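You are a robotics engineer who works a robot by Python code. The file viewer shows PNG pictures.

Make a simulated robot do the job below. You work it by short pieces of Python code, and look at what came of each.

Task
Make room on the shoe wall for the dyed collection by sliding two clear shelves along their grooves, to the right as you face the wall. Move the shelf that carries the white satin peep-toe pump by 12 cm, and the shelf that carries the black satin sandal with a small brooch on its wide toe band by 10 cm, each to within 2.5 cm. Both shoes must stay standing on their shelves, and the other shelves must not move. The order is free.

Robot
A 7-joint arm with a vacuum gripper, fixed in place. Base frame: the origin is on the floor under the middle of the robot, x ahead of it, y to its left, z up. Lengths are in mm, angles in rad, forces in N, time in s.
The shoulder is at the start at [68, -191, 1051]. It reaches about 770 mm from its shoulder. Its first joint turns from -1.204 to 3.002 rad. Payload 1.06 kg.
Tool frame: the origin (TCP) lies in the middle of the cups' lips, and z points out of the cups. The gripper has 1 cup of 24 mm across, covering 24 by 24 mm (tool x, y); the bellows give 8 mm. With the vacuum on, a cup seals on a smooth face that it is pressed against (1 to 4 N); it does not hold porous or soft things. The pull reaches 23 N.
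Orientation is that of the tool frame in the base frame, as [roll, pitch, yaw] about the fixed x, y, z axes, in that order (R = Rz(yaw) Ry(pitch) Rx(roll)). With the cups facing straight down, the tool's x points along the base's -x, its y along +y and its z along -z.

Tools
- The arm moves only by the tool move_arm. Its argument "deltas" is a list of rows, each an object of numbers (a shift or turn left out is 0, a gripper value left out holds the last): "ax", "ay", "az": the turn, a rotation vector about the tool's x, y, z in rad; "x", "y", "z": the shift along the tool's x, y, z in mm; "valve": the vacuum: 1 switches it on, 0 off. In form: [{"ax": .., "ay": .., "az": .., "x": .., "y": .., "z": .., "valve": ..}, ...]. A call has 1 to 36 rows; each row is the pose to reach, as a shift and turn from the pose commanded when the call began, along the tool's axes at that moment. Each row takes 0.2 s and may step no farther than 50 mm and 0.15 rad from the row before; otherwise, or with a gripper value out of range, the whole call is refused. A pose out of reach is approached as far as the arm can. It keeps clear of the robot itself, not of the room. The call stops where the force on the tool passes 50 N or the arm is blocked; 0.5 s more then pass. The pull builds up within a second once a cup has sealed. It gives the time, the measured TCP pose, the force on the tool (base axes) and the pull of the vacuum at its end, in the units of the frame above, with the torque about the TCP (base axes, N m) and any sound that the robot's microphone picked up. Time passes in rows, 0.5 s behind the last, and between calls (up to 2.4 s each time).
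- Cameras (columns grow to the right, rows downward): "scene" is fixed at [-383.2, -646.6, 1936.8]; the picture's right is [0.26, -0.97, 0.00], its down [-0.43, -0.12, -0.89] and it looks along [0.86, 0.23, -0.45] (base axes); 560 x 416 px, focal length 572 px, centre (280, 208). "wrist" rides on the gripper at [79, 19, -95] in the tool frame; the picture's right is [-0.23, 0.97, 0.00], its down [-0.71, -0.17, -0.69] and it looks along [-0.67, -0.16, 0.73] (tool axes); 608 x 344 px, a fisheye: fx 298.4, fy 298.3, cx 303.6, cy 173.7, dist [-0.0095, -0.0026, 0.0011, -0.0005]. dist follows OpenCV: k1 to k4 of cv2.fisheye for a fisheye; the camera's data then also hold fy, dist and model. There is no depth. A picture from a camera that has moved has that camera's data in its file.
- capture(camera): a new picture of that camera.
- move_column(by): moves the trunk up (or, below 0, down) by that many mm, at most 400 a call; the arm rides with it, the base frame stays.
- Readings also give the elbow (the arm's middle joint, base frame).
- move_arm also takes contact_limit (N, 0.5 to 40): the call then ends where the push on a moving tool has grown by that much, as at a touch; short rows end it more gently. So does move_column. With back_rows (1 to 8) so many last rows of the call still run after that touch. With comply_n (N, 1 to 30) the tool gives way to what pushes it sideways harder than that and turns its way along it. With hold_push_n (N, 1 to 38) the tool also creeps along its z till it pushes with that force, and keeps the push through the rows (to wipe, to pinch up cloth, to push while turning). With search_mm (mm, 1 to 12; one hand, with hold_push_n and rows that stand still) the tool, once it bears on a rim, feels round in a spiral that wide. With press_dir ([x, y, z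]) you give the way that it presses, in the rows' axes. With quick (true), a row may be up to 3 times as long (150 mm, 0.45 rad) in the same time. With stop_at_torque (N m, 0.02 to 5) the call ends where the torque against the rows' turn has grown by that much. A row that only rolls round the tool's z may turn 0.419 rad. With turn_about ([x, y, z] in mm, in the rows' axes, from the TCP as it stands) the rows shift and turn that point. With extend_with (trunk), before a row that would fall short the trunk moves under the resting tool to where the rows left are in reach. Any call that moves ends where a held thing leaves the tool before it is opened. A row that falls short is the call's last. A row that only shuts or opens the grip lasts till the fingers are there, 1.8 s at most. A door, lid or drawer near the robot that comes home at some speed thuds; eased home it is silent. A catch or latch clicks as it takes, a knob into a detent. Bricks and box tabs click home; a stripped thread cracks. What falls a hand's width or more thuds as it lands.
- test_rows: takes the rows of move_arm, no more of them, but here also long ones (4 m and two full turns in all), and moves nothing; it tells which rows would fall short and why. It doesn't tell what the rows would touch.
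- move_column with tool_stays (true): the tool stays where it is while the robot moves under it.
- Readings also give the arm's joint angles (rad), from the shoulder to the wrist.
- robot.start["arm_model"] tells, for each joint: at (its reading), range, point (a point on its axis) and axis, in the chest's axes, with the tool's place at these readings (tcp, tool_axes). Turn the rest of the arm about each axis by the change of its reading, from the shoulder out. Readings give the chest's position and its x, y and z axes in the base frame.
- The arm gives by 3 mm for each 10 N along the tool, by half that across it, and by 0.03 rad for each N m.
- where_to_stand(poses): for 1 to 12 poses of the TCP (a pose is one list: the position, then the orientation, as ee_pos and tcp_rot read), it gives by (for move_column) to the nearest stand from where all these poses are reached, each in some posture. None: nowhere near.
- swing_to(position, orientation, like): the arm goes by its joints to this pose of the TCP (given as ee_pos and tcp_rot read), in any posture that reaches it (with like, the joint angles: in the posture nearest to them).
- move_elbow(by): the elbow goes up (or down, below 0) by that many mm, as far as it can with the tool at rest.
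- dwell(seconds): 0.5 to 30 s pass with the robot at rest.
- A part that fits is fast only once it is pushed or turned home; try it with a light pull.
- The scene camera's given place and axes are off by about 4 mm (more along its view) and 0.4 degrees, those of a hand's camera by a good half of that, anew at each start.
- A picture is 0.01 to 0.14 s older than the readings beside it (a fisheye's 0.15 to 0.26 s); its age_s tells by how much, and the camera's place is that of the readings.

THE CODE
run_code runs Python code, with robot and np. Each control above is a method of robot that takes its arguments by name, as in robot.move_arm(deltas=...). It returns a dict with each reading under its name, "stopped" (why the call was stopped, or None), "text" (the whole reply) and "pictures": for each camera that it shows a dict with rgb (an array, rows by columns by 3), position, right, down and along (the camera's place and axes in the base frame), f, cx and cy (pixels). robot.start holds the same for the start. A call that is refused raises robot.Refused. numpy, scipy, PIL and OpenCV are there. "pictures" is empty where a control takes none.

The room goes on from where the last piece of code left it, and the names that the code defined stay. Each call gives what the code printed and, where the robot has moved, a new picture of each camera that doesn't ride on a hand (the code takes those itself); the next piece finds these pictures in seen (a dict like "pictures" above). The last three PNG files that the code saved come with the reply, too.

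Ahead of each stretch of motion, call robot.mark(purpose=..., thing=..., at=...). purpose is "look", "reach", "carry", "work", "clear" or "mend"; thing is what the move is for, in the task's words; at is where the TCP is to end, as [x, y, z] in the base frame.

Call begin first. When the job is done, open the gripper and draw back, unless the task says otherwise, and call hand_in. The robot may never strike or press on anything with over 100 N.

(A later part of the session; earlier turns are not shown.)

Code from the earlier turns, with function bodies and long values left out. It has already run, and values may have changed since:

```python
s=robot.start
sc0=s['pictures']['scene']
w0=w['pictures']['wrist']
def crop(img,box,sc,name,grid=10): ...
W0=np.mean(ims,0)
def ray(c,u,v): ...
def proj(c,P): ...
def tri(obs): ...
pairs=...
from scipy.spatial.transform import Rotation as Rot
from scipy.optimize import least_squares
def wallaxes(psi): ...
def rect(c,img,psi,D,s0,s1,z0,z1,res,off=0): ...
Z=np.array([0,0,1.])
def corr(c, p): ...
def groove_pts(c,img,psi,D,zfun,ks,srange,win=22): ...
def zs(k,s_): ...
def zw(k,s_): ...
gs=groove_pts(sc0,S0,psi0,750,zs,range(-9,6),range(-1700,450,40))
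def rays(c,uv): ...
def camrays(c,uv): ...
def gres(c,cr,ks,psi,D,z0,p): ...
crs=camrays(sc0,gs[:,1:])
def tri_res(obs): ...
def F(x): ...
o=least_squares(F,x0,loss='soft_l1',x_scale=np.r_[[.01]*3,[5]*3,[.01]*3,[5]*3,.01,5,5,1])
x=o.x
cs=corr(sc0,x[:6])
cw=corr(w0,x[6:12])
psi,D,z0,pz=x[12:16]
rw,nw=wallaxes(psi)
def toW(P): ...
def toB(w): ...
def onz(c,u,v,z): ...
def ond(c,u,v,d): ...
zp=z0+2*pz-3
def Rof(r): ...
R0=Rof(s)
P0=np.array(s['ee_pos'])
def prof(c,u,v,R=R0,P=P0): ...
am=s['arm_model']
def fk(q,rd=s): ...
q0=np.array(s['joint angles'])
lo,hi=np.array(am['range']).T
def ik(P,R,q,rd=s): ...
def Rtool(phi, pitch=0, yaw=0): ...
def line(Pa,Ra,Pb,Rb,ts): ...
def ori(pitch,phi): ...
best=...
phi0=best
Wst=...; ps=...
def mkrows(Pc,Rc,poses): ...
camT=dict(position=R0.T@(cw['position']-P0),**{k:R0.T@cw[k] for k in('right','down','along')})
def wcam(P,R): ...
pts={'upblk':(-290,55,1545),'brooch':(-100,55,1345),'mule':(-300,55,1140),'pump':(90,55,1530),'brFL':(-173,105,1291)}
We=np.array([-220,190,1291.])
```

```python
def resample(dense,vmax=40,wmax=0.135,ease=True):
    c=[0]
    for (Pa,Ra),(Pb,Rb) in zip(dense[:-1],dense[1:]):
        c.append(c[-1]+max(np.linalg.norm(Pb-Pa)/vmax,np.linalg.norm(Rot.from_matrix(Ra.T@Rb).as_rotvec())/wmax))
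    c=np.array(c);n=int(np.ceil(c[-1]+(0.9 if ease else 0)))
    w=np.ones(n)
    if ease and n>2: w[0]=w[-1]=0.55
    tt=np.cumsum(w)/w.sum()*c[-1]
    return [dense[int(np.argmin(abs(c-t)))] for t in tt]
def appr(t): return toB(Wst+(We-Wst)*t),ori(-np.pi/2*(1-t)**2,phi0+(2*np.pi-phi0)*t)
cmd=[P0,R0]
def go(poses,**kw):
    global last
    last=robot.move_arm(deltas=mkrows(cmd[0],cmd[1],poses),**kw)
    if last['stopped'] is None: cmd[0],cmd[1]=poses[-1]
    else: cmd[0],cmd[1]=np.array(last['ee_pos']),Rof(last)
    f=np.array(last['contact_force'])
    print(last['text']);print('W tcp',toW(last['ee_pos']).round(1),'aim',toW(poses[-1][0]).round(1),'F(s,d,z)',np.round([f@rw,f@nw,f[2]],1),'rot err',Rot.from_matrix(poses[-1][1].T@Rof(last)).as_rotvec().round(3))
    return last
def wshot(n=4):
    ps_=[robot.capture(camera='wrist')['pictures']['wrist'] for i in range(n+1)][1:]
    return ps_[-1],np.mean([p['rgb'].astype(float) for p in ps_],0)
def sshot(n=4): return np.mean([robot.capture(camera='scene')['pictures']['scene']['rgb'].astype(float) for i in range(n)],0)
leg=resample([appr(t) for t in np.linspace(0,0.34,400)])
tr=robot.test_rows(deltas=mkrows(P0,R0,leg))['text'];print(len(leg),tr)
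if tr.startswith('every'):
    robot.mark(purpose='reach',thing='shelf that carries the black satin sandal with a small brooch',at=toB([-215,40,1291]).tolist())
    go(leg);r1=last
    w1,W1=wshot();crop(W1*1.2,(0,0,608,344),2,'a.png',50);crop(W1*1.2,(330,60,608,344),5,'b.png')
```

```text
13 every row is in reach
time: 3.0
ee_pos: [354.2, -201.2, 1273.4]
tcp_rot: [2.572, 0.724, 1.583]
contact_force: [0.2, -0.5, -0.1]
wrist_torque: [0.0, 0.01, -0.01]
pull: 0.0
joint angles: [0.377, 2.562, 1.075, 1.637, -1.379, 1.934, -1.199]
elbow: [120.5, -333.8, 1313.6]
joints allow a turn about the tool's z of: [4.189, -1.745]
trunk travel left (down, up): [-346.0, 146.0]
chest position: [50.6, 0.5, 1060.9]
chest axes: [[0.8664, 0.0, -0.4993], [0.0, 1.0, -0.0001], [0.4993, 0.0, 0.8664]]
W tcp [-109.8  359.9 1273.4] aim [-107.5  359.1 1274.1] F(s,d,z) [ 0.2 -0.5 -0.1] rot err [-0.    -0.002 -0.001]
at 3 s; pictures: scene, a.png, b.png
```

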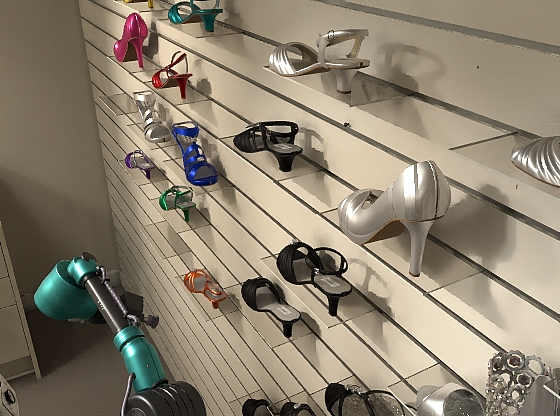

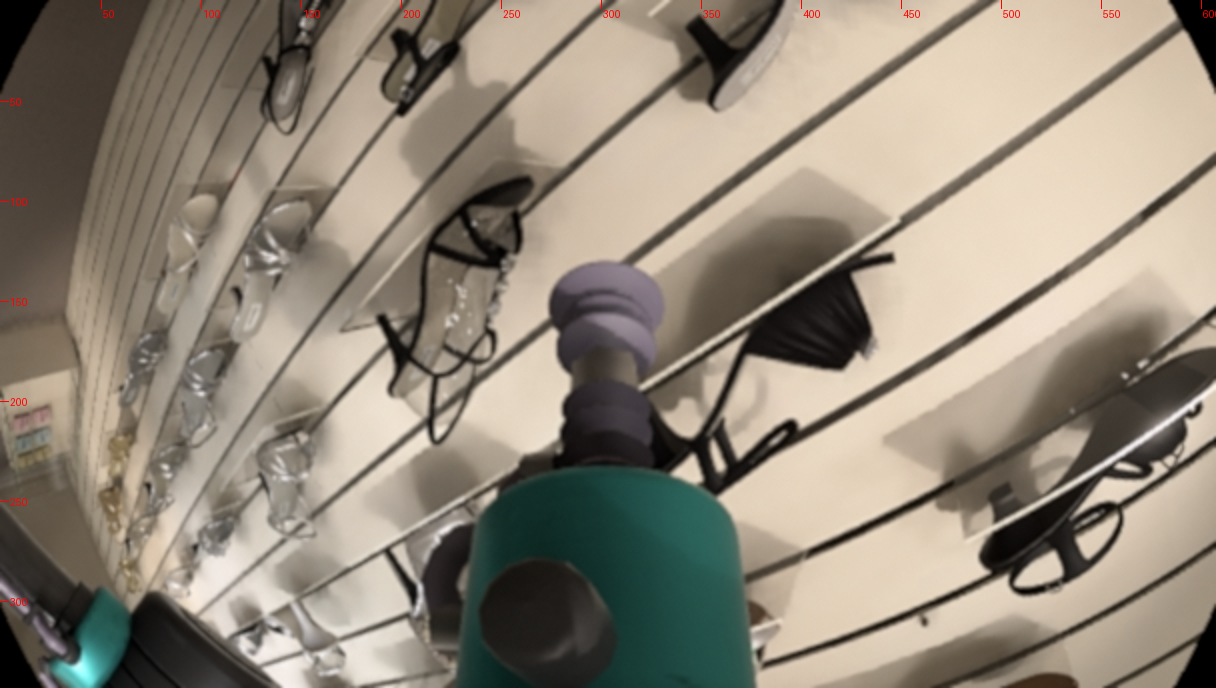

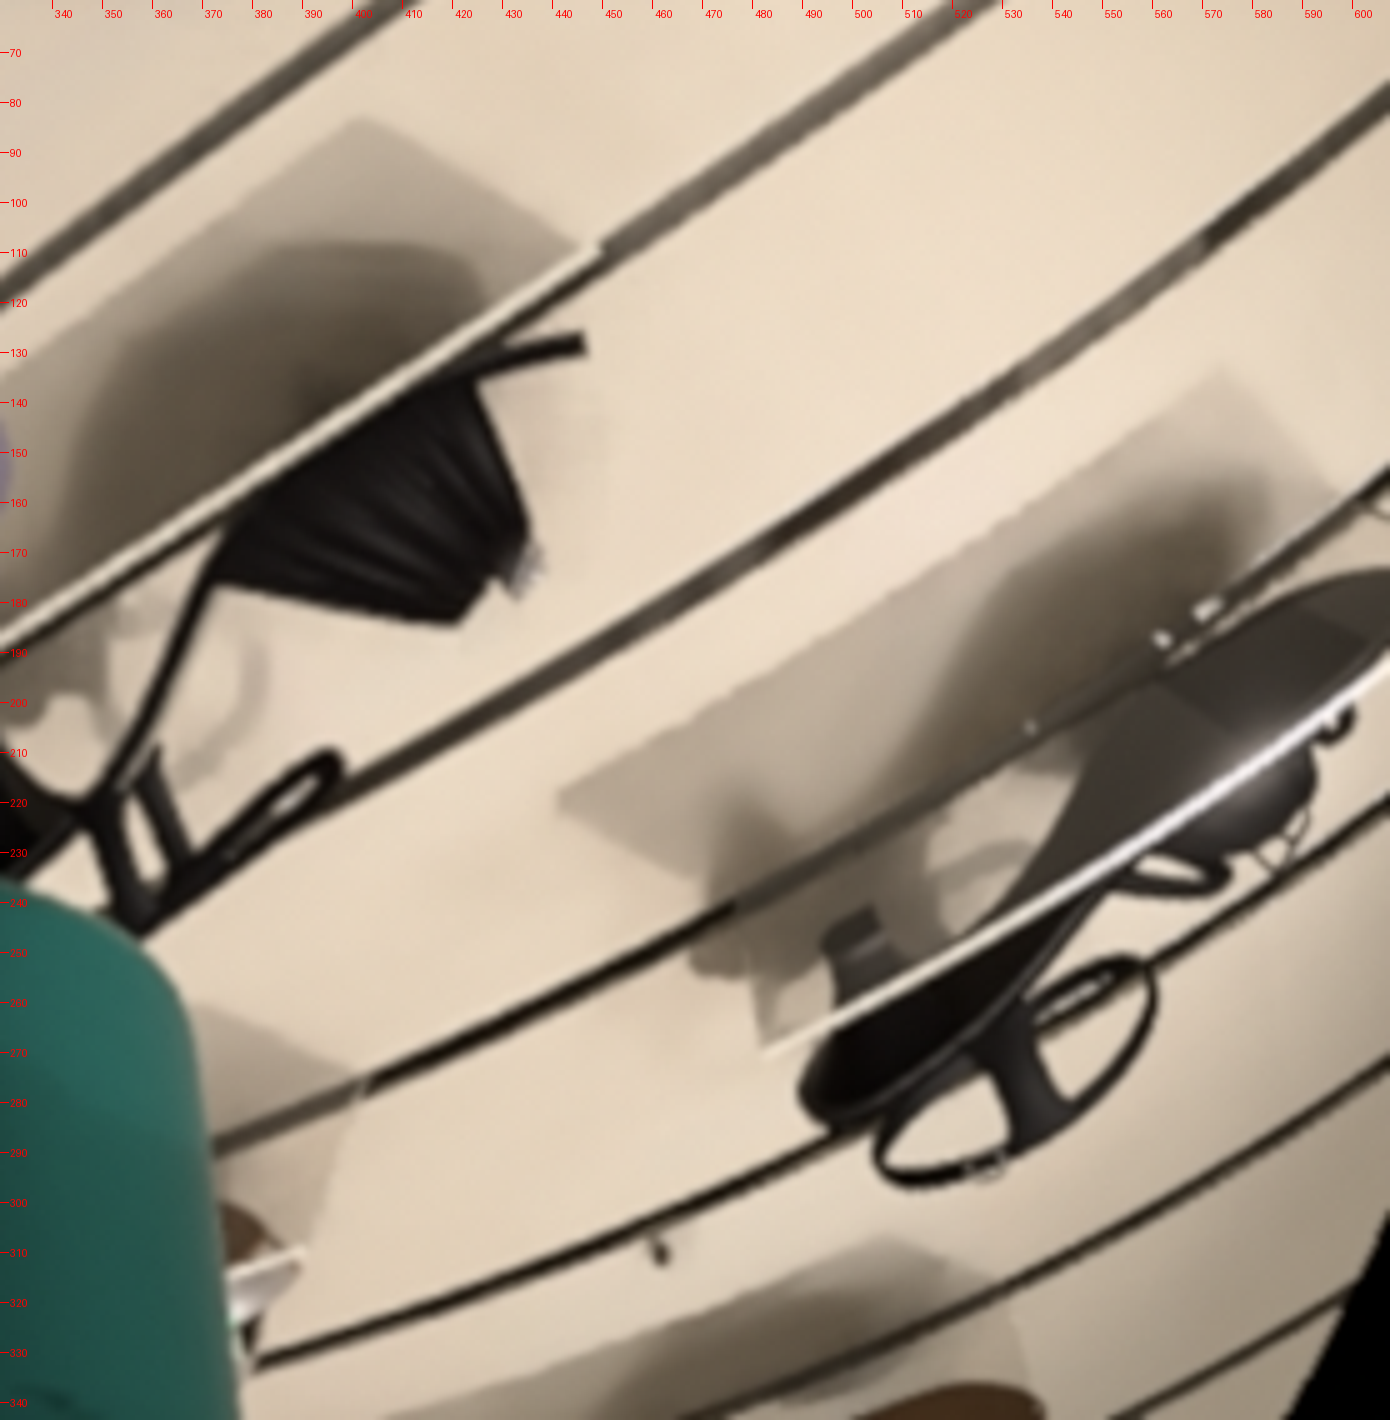

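```python
views={'w0':(w0,W0),'w1':(w1,W1)}
obs={k:{'s':a,'w0':b} for k,(a,b) in pairs.items()}
obs['br_FL']={'s':(259.7,258.7),'w1':(449,109)}
obs['blk2_FR']={'s':(272,181.3),'w1':(482,270.3)}
obs['pump_FL']={'s':(316,213.5),'w1':(390.5,309.5)}
obs['screw']={'s':(345.5,124),'w1':(461.5,310)}
obs['mule_FR']['w1']=(324,7.5)
tcpobs=[(np.array(s['ee_pos']),(115.8,361.5))]
G={}
def addg(name,ks,sr):
    c,img=views[name];g=groove_pts(corr(c,x[6:12]),img,psi,D,lambda k,s_:z0+k*pz,ks,sr);G[name]=(g[:,0],camrays(c,g[:,1:]));print(name,len(g))
addg('w0',range(-8,1),range(-1700,800,40));addg('w1',range(-6,5),range(-700,900,25))
def cams(x):
    C={'s':corr(sc0,x[:6])}
    for k,(c,_) in views.items(): C[k]=corr(c,x[6:12])
    return C
def F(x):
    C=cams(x);psi,D,z0,p=x[12:16]
    res=[x[:3]/0.007,x[3:6]/[4,4,8],x[6:9]/0.004,x[9:12]/2.5]
    res.append(gres(C['s'],crs,gs[:,0],psi,D,z0,p))
    for k,(ks,cr) in G.items(): res.append(gres(C[k],cr,ks,psi,D,z0,p))
    for k,o_ in obs.items(): res.append(tri_res([(C[n],*uv) for n,uv in o_.items()])[1]/0.7)
    for P,uv in tcpobs: res.append((proj(C['s'],P)[0]-uv)/1.0)
    return np.concatenate(res)
def solve():
    global x,cs,cw,psi,D,z0,pz,rw,nw,C,camT
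    o=least_squares(F,x,loss='soft_l1',x_scale=np.r_[[.01]*3,[5]*3,[.01]*3,[5]*3,.01,5,5,1])
    x=o.x;np.set_printoptions(suppress=True);print(x.round(4),np.degrees(x[12]),np.std(o.fun))
    C=cams(x);cs=C['s'];cw=C['w0'];psi,D,z0,pz=x[12:16];rw,nw=wallaxes(psi)
    camT=dict(position=R0.T@(cw['position']-P0),**{k:R0.T@cw[k] for k in('right','down','along')})
    for k,o_ in obs.items():
        if k[:2] in('br','pu','mu','bl','sc'):
            P,e=tri([(C[n],*uv) for n,uv in o_.items()]);print(k,toW(P).round(1),e)
solve()
print('toe',ond(C['w1'],446,128,50),'pump toe',ond(C['w1'],390,313,60),'brooch',toW(tri([(cs,293,241),(C['w1'],434,174)])[0]))
print(proj(cs,np.array(r1['ee_pos'])))
S1=sshot();crop(S1,(25,245,175,365),9,'a.png')
```

```text
w0 180
w1 140
[  -0.0156   -0.0174   -0.0034    4.6811   -1.1956   14.5916   -0.001
    0.0157   -0.014    -4.6954    2.9325   -3.5433    0.7995  742.1323
 1298.2447   99.9691] 45.80729673808995 0.5016767368577358
mule_FR [-114.8  103.9 1094. ] [array([ 0.1, -0.1]), array([0.3, 0.6]), array([-1. , -0.2])]
mule_heel [-130.1   55.3 1094.2] [array([-0. , -0.1]), array([-0. , -0.1])]
br_FR [  86.4  101.7 1292.9] [array([-0. , -0.5]), array([-0.2, -0.6])]
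br_heel [  63.6   75.7 1294.8] [array([-0. , -0.1]), array([-0. , -0.1])]
br_FL [-162.5  101.6 1292.9] [array([0. , 0.1]), array([0.2, 0.1])]
blk2_FR [-101.1  104.  1493.5] [array([0.2, 0.2]), array([0.3, 0.2])]
pump_FL [  44.8  104.  1495.1] [array([0.1, 0.2]), array([0.2, 0.1])]
screw [ -20.8    6.1 1609.5] [array([-0., -0.]), array([-0., -0.])]
toe [-145.27393597   50.         1311.97835765] pump toe [  74.33802598   60.         1526.57598145] brooch [ -99.18758731   59.88296835 1355.00118907]
[[154.8163811  320.77815282]]
at 3 s; pictures: a.png
```

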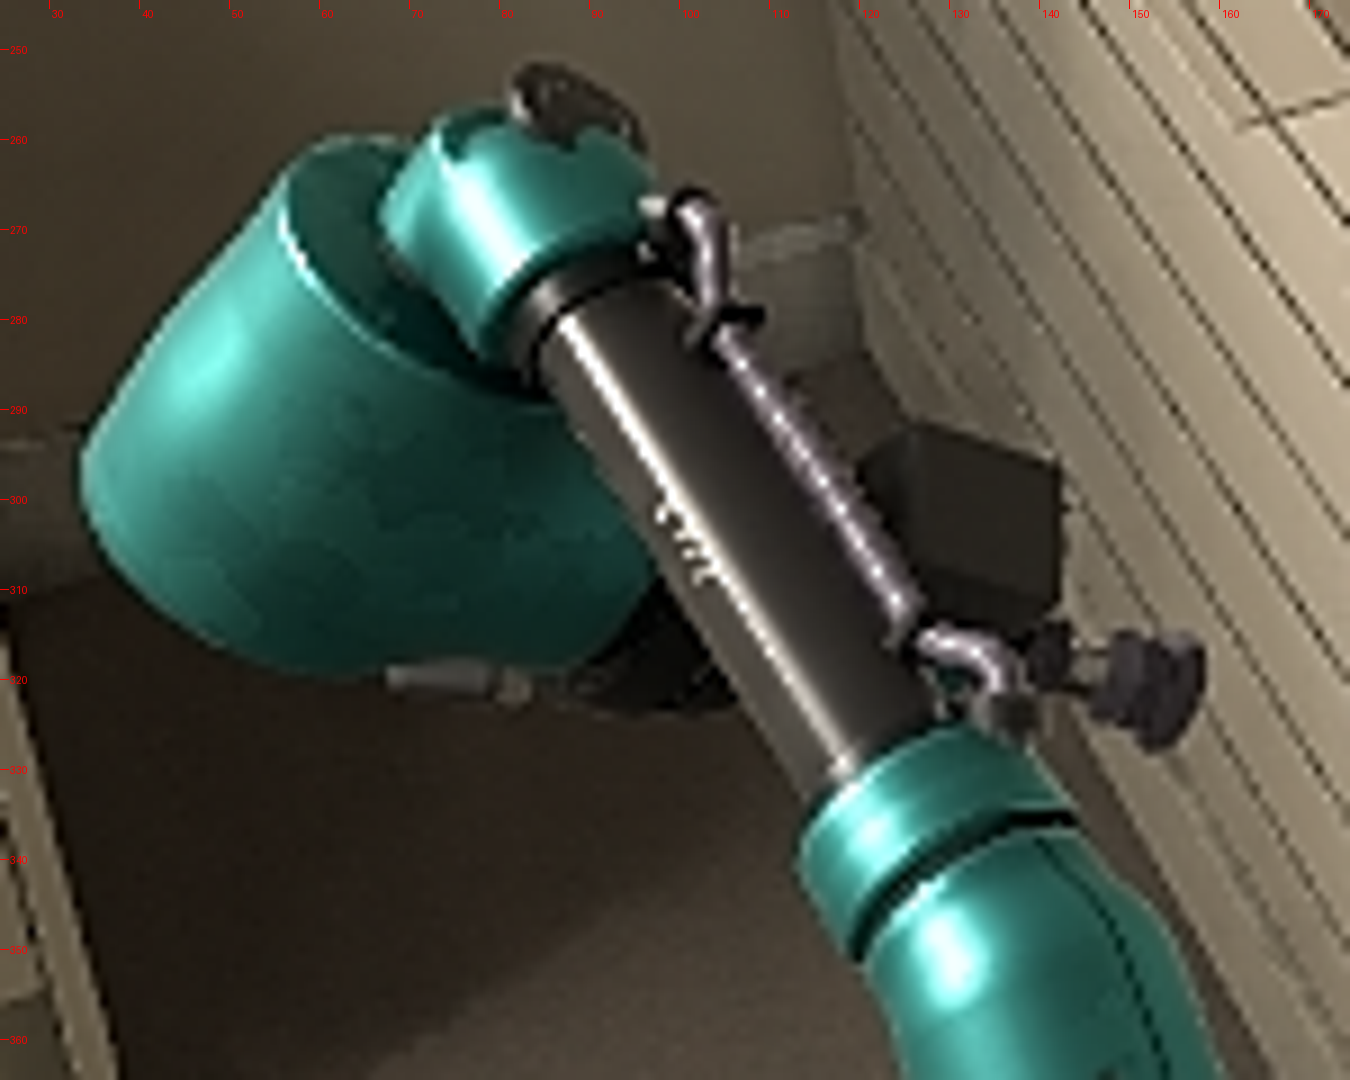

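```python
tcpobs.append((np.array(r1['ee_pos']),(154.7,321.5)))
R1=Rof(r1);print('w1 cam in tool',R1.T@(w1['position']-np.array(r1['ee_pos'])),R1.T@w1['along'],R1.T@w1['right'],'| w0',R0.T@(w0['position']-P0),R0.T@w0['along'],R0.T@w0['right'])
def prof2(c,u,v):
    o=R0.T@(c['position']-P0);d=R0.T@ray(c,u,v)
    t=-(o[:2]@d[:2])/(d[:2]@d[:2]);q=o+t*d
    return np.hypot(*q[:2]),q[2]
sil=[((274.8,152),(331.7,152)),((278.2,173),(327.2,173)),((280.5,207),(324.3,207)),((228.2,340),(376.8,340))]
def cams(x):
    C={'s':corr(sc0,x[:6])}
    for i,(k,(c,_)) in enumerate(views.items()): C[k]=corr(c,x[6:12]+x[16+6*i:22+6*i])
    return C
def F(x):
    C=cams(x);psi,D,z0,p=x[12:16]
    res=[x[:3]/0.007,x[3:6]/[4,4,8],x[6:9]/0.0045,x[9:12]/2.5,x[16:]/np.tile([.003]*3+[1.]*3,len(views))]
    c0=corr(w0,x[6:12])
    res.append(np.array([prof2(c0,*a)[0]-prof2(c0,*b)[0] for a,b in sil])/0.4)
    res.append(np.array([proj(c0,P0+R0@np.array([-12*np.cos(.236),-12*np.sin(.236),0]))[0,1]*0,(proj(c0,P0+R0@np.array([12*np.cos(.236),12*np.sin(.236),0]))[0,1]-130.3)/3]))
    res.append(gres(C['s'],crs,gs[:,0],psi,D,z0,p))
    for k,(ks,cr) in G.items(): res.append(gres(C[k],cr,ks,psi,D,z0,p))
    for k,o_ in obs.items(): res.append(tri_res([(C[n],*uv) for n,uv in o_.items()])[1]/0.7)
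    for P,uv in tcpobs: res.append((proj(C['s'],P)[0]-uv)/1.0)
    return np.concatenate(res)
def solve():
    global x,cs,cw,psi,D,z0,pz,rw,nw,C,camT,o
    x=np.r_[x,np.zeros(16+6*len(views)-len(x))]
    o=least_squares(F,x,loss='soft_l1',f_scale=2,x_scale=np.r_[[.01]*3,[5]*3,[.01]*3,[5]*3,.01,5,5,1,np.tile([.01]*3+[5]*3,len(views))])
    x=o.x;print(x.round(4),np.degrees(x[12]),np.std(o.fun))
    C=cams(x);cs=C['s'];cw=corr(w0,x[6:12]);psi,D,z0,pz=x[12:16];rw,nw=wallaxes(psi)
    camT=dict(position=R0.T@(cw['position']-P0),**{k:R0.T@cw[k] for k in('right','down','along')})
    for k,o_ in obs.items():
        if k[:2] in('br','pu','mu','bl','sc'):
            P,e=tri([(C[n],*uv) for n,uv in o_.items()]);print(k,toW(P).round(1),P.round(1),e)
solve()
```

```text
w1 cam in tool [ 77.56010589  17.86512794 -93.13424278] [-0.665051   -0.16200763  0.72892424] [-0.23737074  0.97143624 -0.00062455] | w0 [ 80.85028513  19.23402428 -95.21141583] [-0.66652296 -0.16184118  0.72779604] [-0.23508096  0.97191335  0.00072399]
[  -0.0138   -0.0031    0.003    -3.321    -1.7111    0.544    -0.0004
    0.004    -0.0056    0.1733    3.5228   -2.429     0.7827  750.5626
 1296.5495  101.4591   -0.0027    0.        0.0035   -0.1431   -0.2553
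    0.39      0.0029    0.0008   -0.0137   -0.203     0.3767   -0.8568] 44.844800321217235 0.38287189681846834
mule_FR [-125.2  106.4 1089.5] [ 543.1 -368.4 1089.5] [array([0. , 0.1]), array([0.1, 0.5]), array([-0.5, -0.2])]
mule_heel [-141.5   56.5 1089.5] [ 589.8 -392.4 1089.5] [array([-0., -0.]), array([-0., -0.])]
br_FR [  79.1  104.  1291.5] [ 399.9 -514.3 1291.5] [array([-0. , -0.5]), array([-0.2, -0.6])]
br_heel [  55.9   77.6 1293.5] [ 434.9 -516.6 1293.5] [array([-0. , -0.1]), array([-0. , -0.1])]
br_FL [-173.4  104.2 1292.2] [ 578.8 -335.9 1292.2] [array([0., 0.]), array([0., 0.])]
blk2_FR [-111.6  106.5 1495.1] [ 533.3 -378.  1495.1] [array([0.1, 0.2]), array([0.3, 0.2])]
pump_FL [  35.5  105.7 1496.2] [ 429.5 -482.2 1496.2] [array([0., 0.]), array([0., 0.])]
screw [ -31.8    5.5 1611.9] [ 547.9 -505.9 1611.9] [array([0.1, 0.1]), array([0.1, 0.1])]
at 3 s; pictures: none, as the robot has not moved
```

```python
Wa=toW(cmd[0]);Wb=np.array([-213,125,1292.]);Wc=np.array([-213,225,1292.])
def appr2(u):
    t=0.34+0.66*u
    return toB((1-u)**2*Wa+2*u*(1-u)*Wc+u*u*Wb),ori(-np.pi/2*(1-t)**2,phi0+(2*np.pi-phi0)*t)
leg=resample([appr2(u) for u in np.linspace(0,1,600)],wmax=0.138)
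rows=mkrows(cmd[0],cmd[1],leg)
A=np.array([[0]*6]+[[r[k] for k in('x','y','z','ax','ay','az')] for r in rows]);dA=np.diff(A,axis=0);print(np.linalg.norm(dA[:,:3],axis=1).max(),np.linalg.norm(dA[:,3:],axis=1).max())
tr=robot.test_rows(deltas=rows)['text'];print(len(leg),tr)
if tr.startswith('every'):
    robot.mark(purpose='reach',thing='shelf that carries the black satin sandal with a small brooch',at=toB([-200,35,1292]).tolist())
    go(leg);r2=last
    w2,W2=wshot();crop(W2*1.2,(0,0,608,344),2,'a.png',50);crop(W2*1.2,(250,0,608,250),4,'b.png')
    S2=sshot();crop(S2,(130,200,310,340),8,'c.png')
```

```text
15.527314966017395 0.139937554273643
21 every row is in reach
time: 7.7
ee_pos: [592.5, -293.6, 1290.2]
tcp_rot: [-1.638, -1.564, -2.285]
contact_force: [-0.3, 0.2, 0.7]
wrist_torque: [0.01, 0.01, 0.0]
pull: 0.0
joint angles: [-0.274, 2.506, 1.395, 1.398, -2.578, 1.604, 1.192]
elbow: [254.9, -346.8, 1231.7]
joints allow a turn about the tool's z of: [1.92, -4.189]
trunk travel left (down, up): [-346.0, 146.0]
chest position: [50.8, 0.3, 1060.5]
chest axes: [[0.8662, 0.0, -0.4998], [0.0, 1.0, 0.0001], [0.4998, -0.0001, 0.8662]]
W tcp [-213.1  124.6 1290.2] aim [-213.  125. 1292.] F(s,d,z) [0.1 0.4 0.7] rot err [ 0.007 -0.     0.007]
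at 8 s; pictures: scene, a.png, b.png, c.png
```

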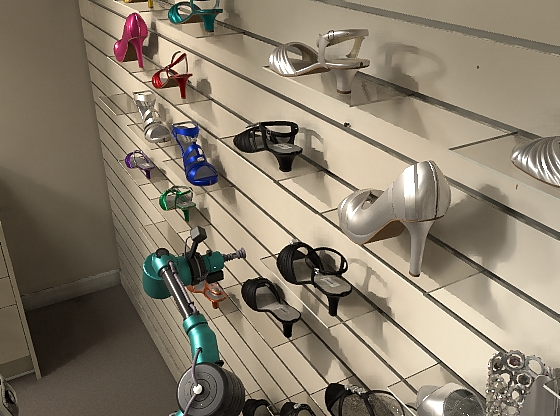

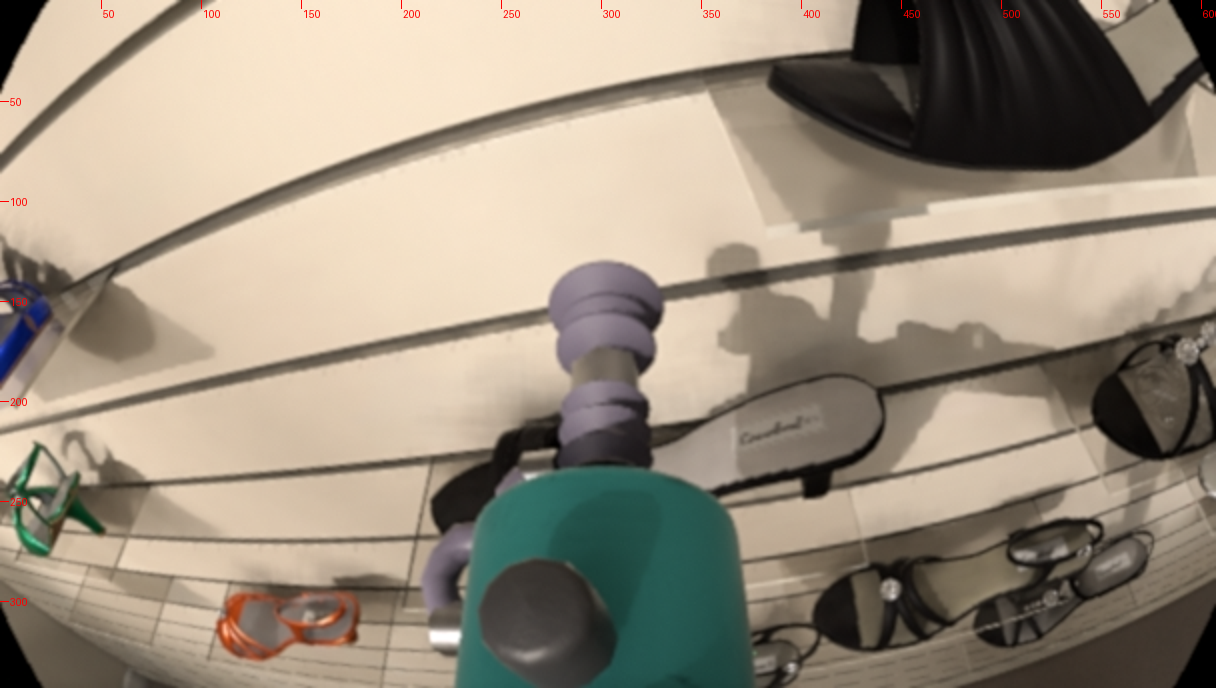

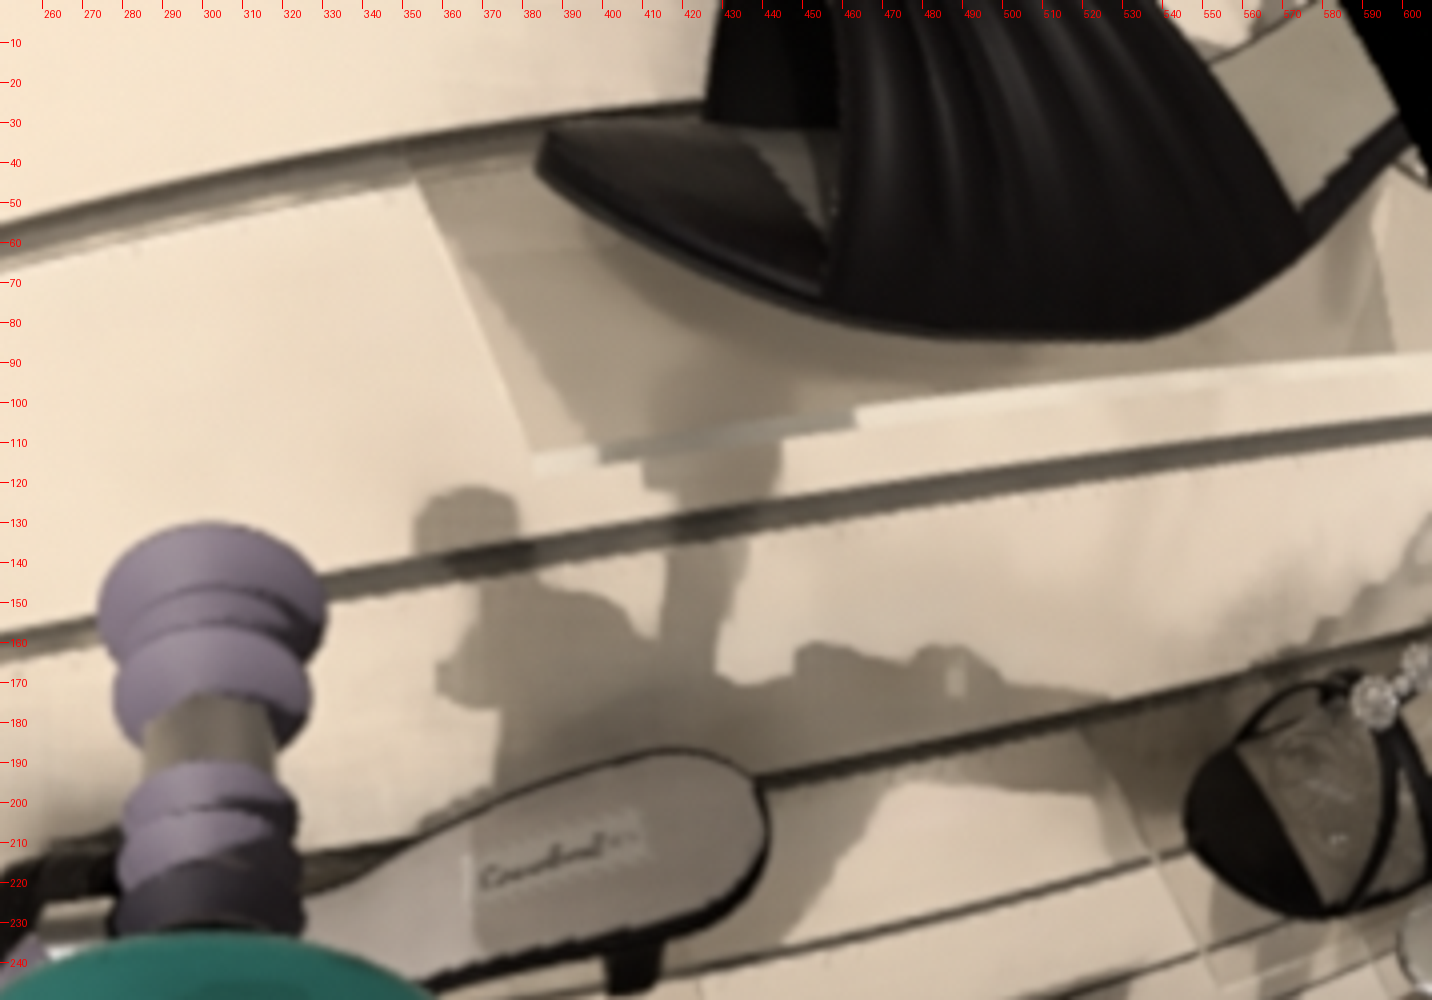

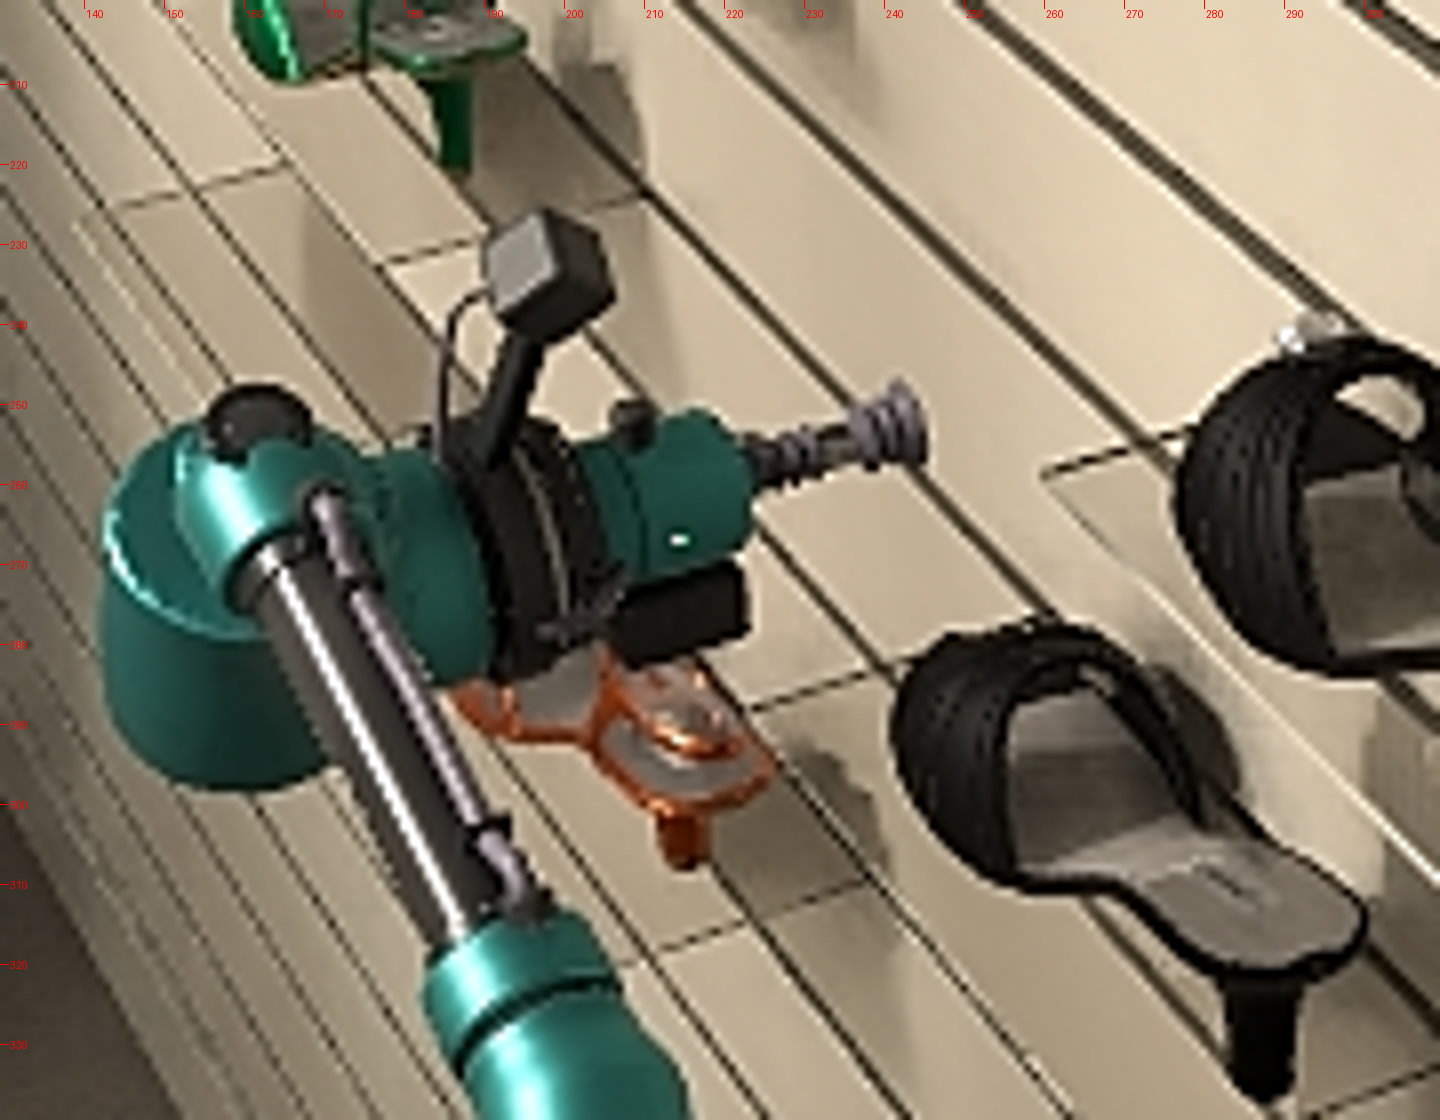

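```python
views['w2']=(w2,W2)
print('pred',proj(corr(w2,x[6:12]),toB([-173.4,104.2,1292.2])),proj(cs,np.array(r2['ee_pos'])))
addg('w2',range(-4,2),range(-800,300,15))
obs['br_FL']['w2']=(382.5,116);obs['mule_FL']={'s':(222,288.5),'w2':(201,303)};obs['mule_heel']['w2']=(408,247);obs['g_heel']['w2']=(50,265)
tcpobs.append((np.array(r2['ee_pos']),(243.3,252)))
solve()
print('BL',ond(C['w2'],352,42,0),'toe',ond(C['w2'],383,42,55))
print('w2 cam',toW(C['w2']['position']), 'TCP from cam',toW(C['w2']['position']-Rof(r2)@camT['position']))
for uv in [(222,252),(223,266),(204,255),(222,269.5),(223,279),(207,283),(207,236)]: print(uv,prof(cs,*uv,Rof(r2),np.array(r2['ee_pos'])))
```

```text
pred [[380.37424272 106.8891432 ]] [[242.55865271 253.36964562]]
w2 110
[  -0.0132   -0.0044    0.0021   -3.1851    0.5008    4.3168   -0.0026
    0.0058   -0.0085   -0.0572    2.0357   -1.8527    0.7841  749.7292
 1295.1861  101.1446   -0.0018   -0.0005    0.0049    0.2878   -0.2773
    0.9418    0.0048   -0.0002   -0.0106   -0.718     0.3697   -0.7564
   -0.0023    0.0014   -0.0021   -0.3133   -0.7565   -0.57  ] 44.92345561778953 0.485704621987572
mule_FR [-124.8  106.5 1089. ] [ 542.6 -367.3 1089. ] [array([-0. ,  0.1]), array([-0. ,  0.6]), array([-0.4, -0.3])]
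mule_heel [-142.2   56.7 1087.9] [ 590.1 -390.3 1087.9] [array([-0.3,  0.1]), array([ 0.5, -0.4]), array([ 0.6, -1.5])]
br_FR [  79.   104.1 1290.2] [ 400.  -513.  1290.2] [array([-0. , -0.4]), array([-0.2, -0.5])]
br_heel [  55.8   77.8 1292.3] [ 435.  -515.2 1292.3] [array([-0., -0.]), array([-0., -0.])]
br_FL [-172.6  104.8 1290.8] [ 577.6 -334.8 1290.8] [array([-0.1,  0.3]), array([-0.,  0.]), array([-0.6, -1.1])]
blk2_FR [-111.2  106.5 1493.1] [ 532.9 -376.9 1493.1] [array([0.2, 0.3]), array([0.4, 0.2])]
pump_FL [  35.5  105.8 1494.2] [ 429.6 -481.  1494.2] [array([0.1, 0.1]), array([0.1, 0.1])]
screw [ -31.5    5.9 1609.6] [ 547.6 -504.4 1609.6] [array([0.2, 0.2]), array([0.2, 0.1])]
mule_FL [-377.9  106.1 1090.2] [ 722.1 -188.9 1090.2] [array([ 0.6, -0.3]), array([-0.2,  1.4])]
BL [-172.49840098    0.         1292.00917405] toe [-158.97687086   55.         1308.44982822]
w2 cam [-191.31277611  222.22462914 1370.49624729] TCP from cam [-211.51155141  124.41167743 1289.92468369]
(222, 252) (np.float64(14.2), np.float64(-44.7), -34)
(223, 266) (np.float64(14.3), np.float64(-51.2), 144)
(204, 255) (np.float64(18.7), np.float64(-84.0), -34)
(222, 269.5) (np.float64(20.6), np.float64(-55.5), 144)
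(223, 279) (np.float64(39.9), np.float64(-59.6), 143)
(207, 283) (np.float64(37.9), np.float64(-94.8), 143)
(207, 236) (np.float64(54.7), np.float64(-67.2), -32)
at 8 s; pictures: none, as the robot has not moved
```

```python
Re=cmd[1]
robot.mark(purpose='reach',thing='shelf that carries the black satin sandal with a small brooch',at=toB([-201,32,1291.5]).tolist())
go([(toB(w_),Re) for w_ in [(-212,108,1291.5),(-209,78,1291.5),(-205,48,1291.5),(-201,32,1291.5)]])
w3,W3=wshot(2);crop(W3*1.2,(0,0,608,344),2,'a.png',50)
if last['stopped'] is None and np.linalg.norm(last['contact_force'])<3:
    robot.mark(purpose='work',thing='shelf that carries the black satin sandal with a small brooch',at=toB([-92,32,1291.5]).tolist())
    go([(toB([s_,32,1291.5]),Re) for s_ in np.linspace(-201,-92,24)[1:]],contact_limit=22);r4=last
    w4,W4=wshot(2);crop(W4*1.2,(0,0,608,344),2,'b.png',50)
    S4=sshot();crop(S4,(225,220,445,400),6,'c.png')
```

```text
time: 8.9
ee_pos: [649.6, -367.1, 1290.0]
tcp_rot: [-1.798, -1.566, -2.129]
contact_force: [-0.5, -0.9, -0.3]
wrist_torque: [-0.01, 0.03, 0.0]
pull: 0.1
joint angles: [-0.37, 2.503, 1.403, 1.082, -2.623, 1.306, 1.093]
elbow: [272.9, -348.8, 1211.5]
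joints allow a turn about the tool's z of: [2.094, -4.189]
trunk travel left (down, up): [-346.0, 146.0]
chest position: [50.5, 0.5, 1060.7]
chest axes: [[0.8664, 0.0, -0.4993], [0.0, 1.0, -0.0001], [0.4993, 0.0001, 0.8664]]
W tcp [-200.7   31.1 1290. ] aim [-201.    32.  1291.5] F(s,d,z) [ 1.  -0.3 -0.3] rot err [ 0.003 -0.001  0.005]
time: 14.0
ee_pos: [572.3, -441.3, 1291.2]
tcp_rot: [-1.59, -1.567, -2.341]
contact_force: [2.0, 2.0, -0.3]
wrist_torque: [0.0, 0.06, -0.16]
pull: 0.1
joint angles: [-0.222, 2.175, 1.363, 1.407, -2.59, 1.333, 1.018]
elbow: [204.4, -425.1, 1189.4]
joints allow a turn about the tool's z of: [2.269, -4.363]
trunk travel left (down, up): [-346.0, 146.0]
chest position: [51.1, 1.0, 1061.3]
chest axes: [[0.8657, -0.0002, -0.5005], [0.0, 1.0, -0.0004], [0.5005, 0.0003, 0.8657]]
W tcp [ -93.6   33.1 1291.2] aim [ -92.    32.  1291.5] F(s,d,z) [-2.8  0.  -0.3] rot err [-0.001 -0.     0.004]
at 14 s; pictures: scene, a.png, b.png, c.png
```

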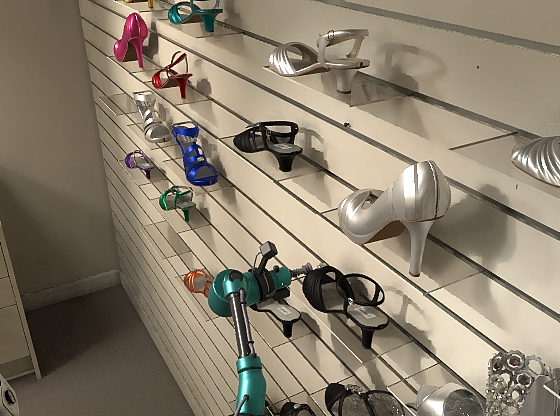

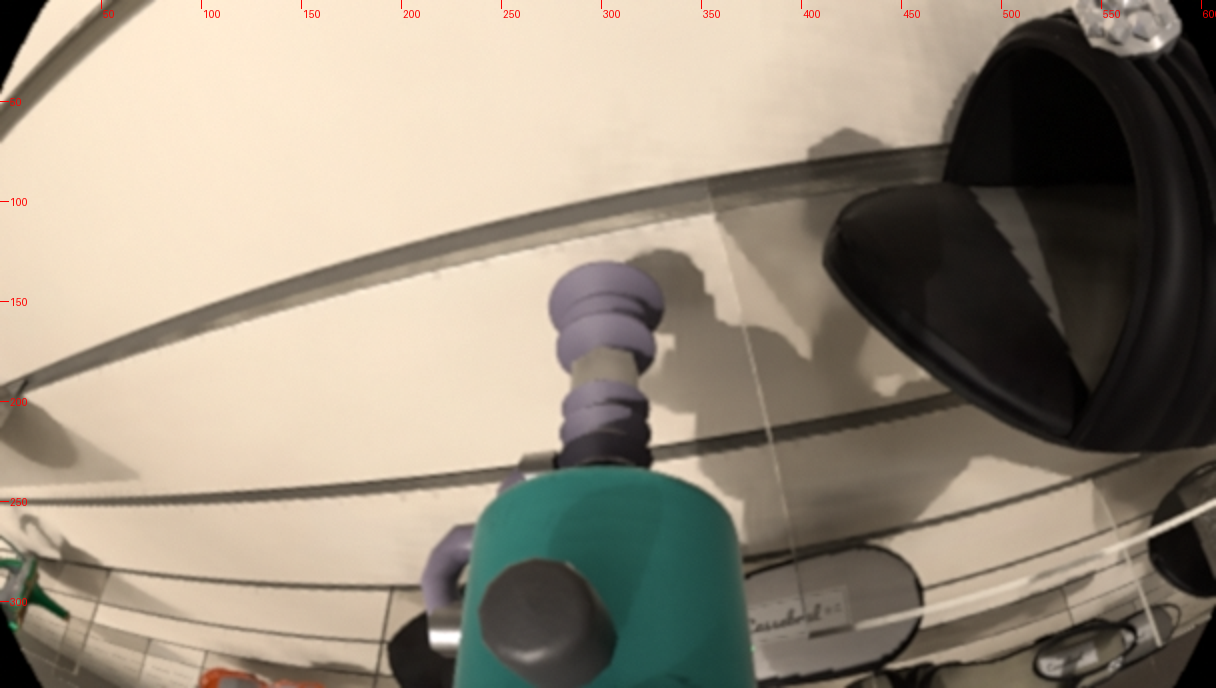

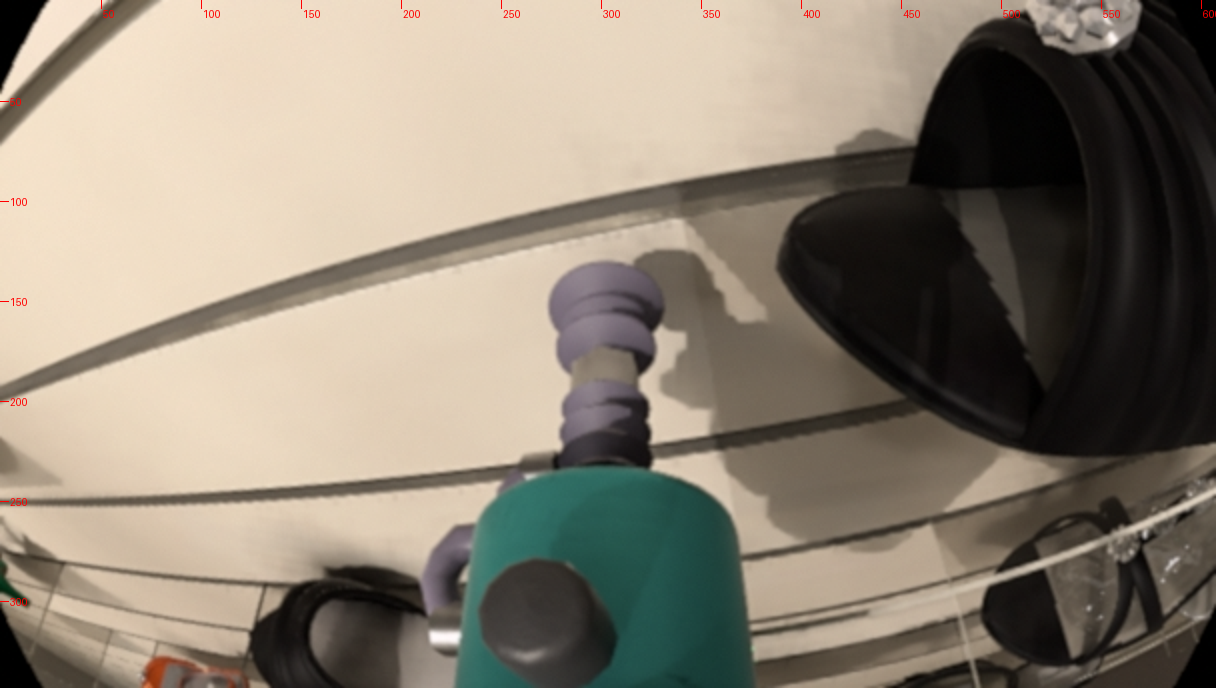

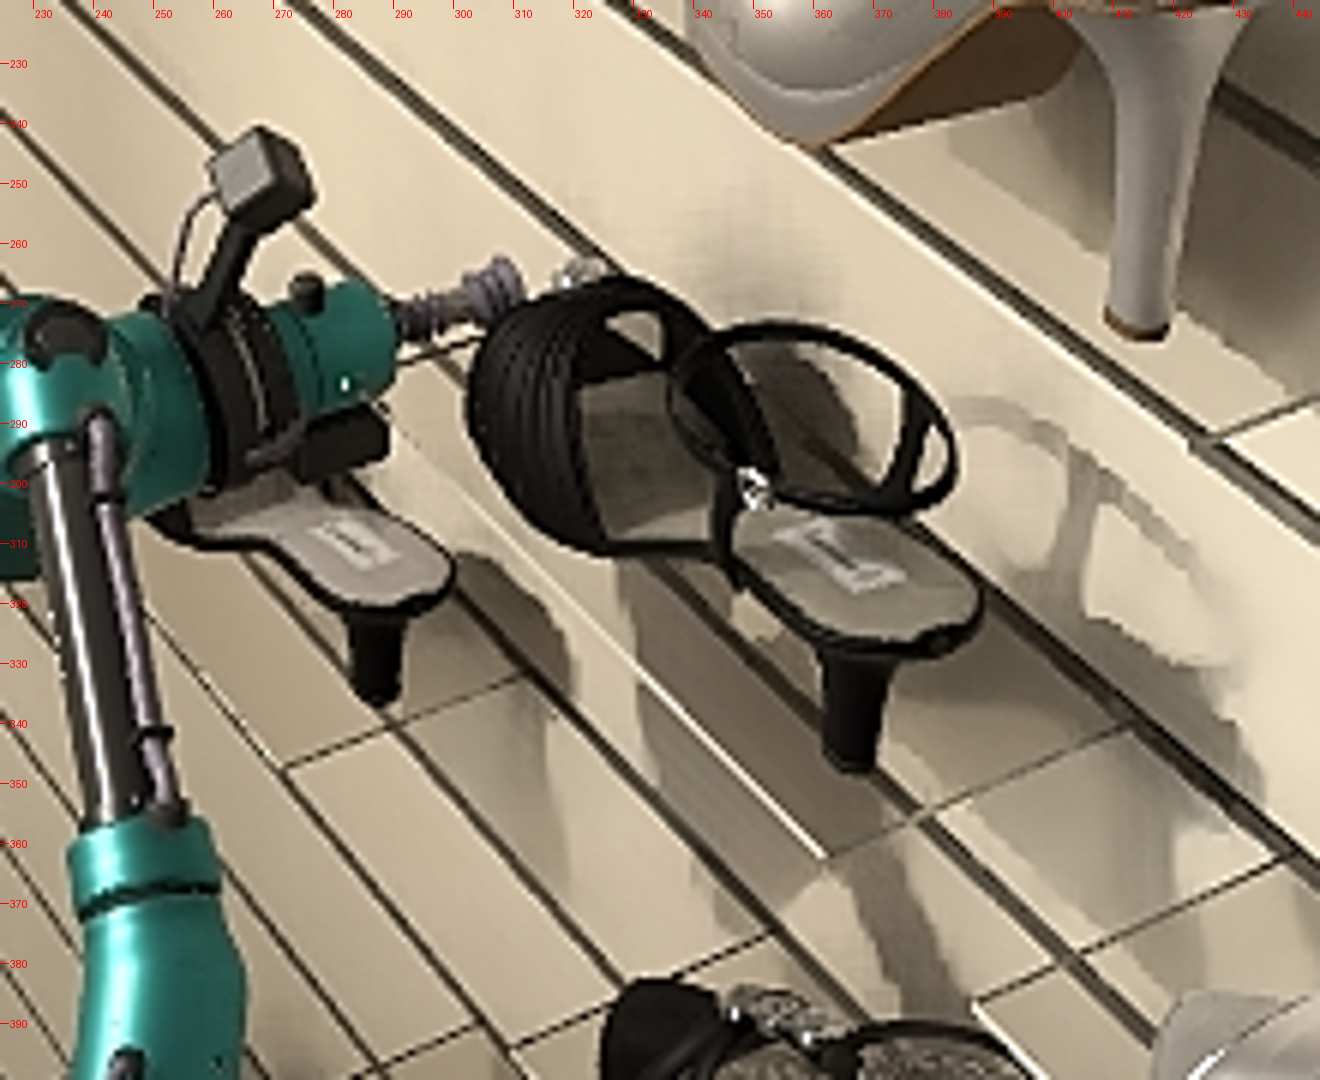

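```python
d1=onz(cs,362,362.5,1290.5)-onz(cs,327.5,327.3,1290.5);d2=onz(cs,414,340,1290.5)-onz(cs,376.5,308.5,1290.5);d3=onz(cs,366,346.3,1292.5)-onz(cs,332.5,313.5,1292.5)
print(d1,d2,d3)
from scipy.interpolate import CubicSpline, PchipInterpolator
def spl(ws,R,n=500):
    ws=np.array(ws,float);t=np.r_[0,np.cumsum(np.linalg.norm(np.diff(ws,axis=0),axis=1))]
    f=PchipInterpolator(t,ws);return [(toB(w_),R) for w_ in f(np.linspace(0,t[-1],n))]
if abs(d1[0]-100)<8:
    out=resample(spl([toW(cmd[0]),(-100,45,1291.5),(-103,90,1293),(-100,140,1303)],Re),vmax=32)
    up=resample(spl([(-100,140,1303),(-85,168,1340),(-55,178,1400),(-20,168,1465),(-8,148,1489),(-5,125,1495)],Re),vmax=42)
    tr=robot.test_rows(deltas=mkrows(cmd[0],cmd[1],out+up+[(toB(w_),Re) for w_ in [(0,80,1495),(7,33,1495),(70,33,1495),(137,33,1495)]]))['text'];print(len(out),len(up),tr)
    if tr.startswith('every'):
        robot.mark(purpose='clear',thing='shelf that carries the black satin sandal with a small brooch',at=out[-1][0].tolist())
        go(out)
        robot.mark(purpose='reach',thing='shelf that carries the white satin peep-toe pump',at=toB([7,33,1495]).tolist())
        go(up);r5=last
        w5,W5=wshot();crop(W5*1.1,(0,0,608,344),2,'a.png',50);crop(W5*1.1,(250,0,608,250),4,'b.png')
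        S5=sshot();crop(S5,(190,140,400,300),7,'c.png')
```

```text
[100.09662202   0.76731074   0.        ] [99.74379321 -1.10280423  0.        ] [99.60927004  0.99467074  0.        ]
5 7 every row is in reach
time: 15.4
ee_pos: [501.5, -361.1, 1303.8]
tcp_rot: [-1.466, -1.566, -2.463]
contact_force: [-0.7, 0.4, 0.3]
wrist_torque: [-0.03, -0.01, 0.01]
pull: 0.1
joint angles: [-0.101, 2.18, 1.401, 1.731, -2.524, 1.667, 1.075]
elbow: [185.4, -425.7, 1208.0]
joints allow a turn about the tool's z of: [2.269, -4.363]
trunk travel left (down, up): [-346.0, 146.0]
chest position: [50.7, 0.6, 1061.7]
chest axes: [[0.8661, 0.0, -0.4999], [0.0, 1.0, 0.0], [0.4999, 0.0, 0.8661]]
W tcp [-100.1  139.9 1303.8] aim [-100.  140. 1303.] F(s,d,z) [0.2 0.8 0.3] rot err [0.001 0.001 0.005]
time: 17.2
ee_pos: [441.0, -438.7, 1494.5]
tcp_rot: [-2.094, -1.567, -1.831]
contact_force: [-0.3, 0.4, -0.5]
wrist_torque: [0.01, 0.04, -0.01]
pull: 0.0
joint angles: [0.122, 2.374, 1.543, 0.99, -2.412, 1.442, 0.463]
elbow: [160.0, -382.0, 1271.6]
joints allow a turn about the tool's z of: [2.618, -3.491]
trunk travel left (down, up): [-346.0, 146.0]
chest position: [50.7, 0.6, 1061.7]
chest axes: [[0.8662, 0.0, -0.4998], [0.0, 1.0, 0.0], [0.4998, 0.0, 0.8662]]
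W tcp [  -2.5  127.7 1494.5] aim [  -5.  125. 1495.] F(s,d,z) [-0.1  0.5 -0.5] rot err [ 0.005 -0.002  0.003]
at 17 s; pictures: scene, a.png, b.png, c.png
```

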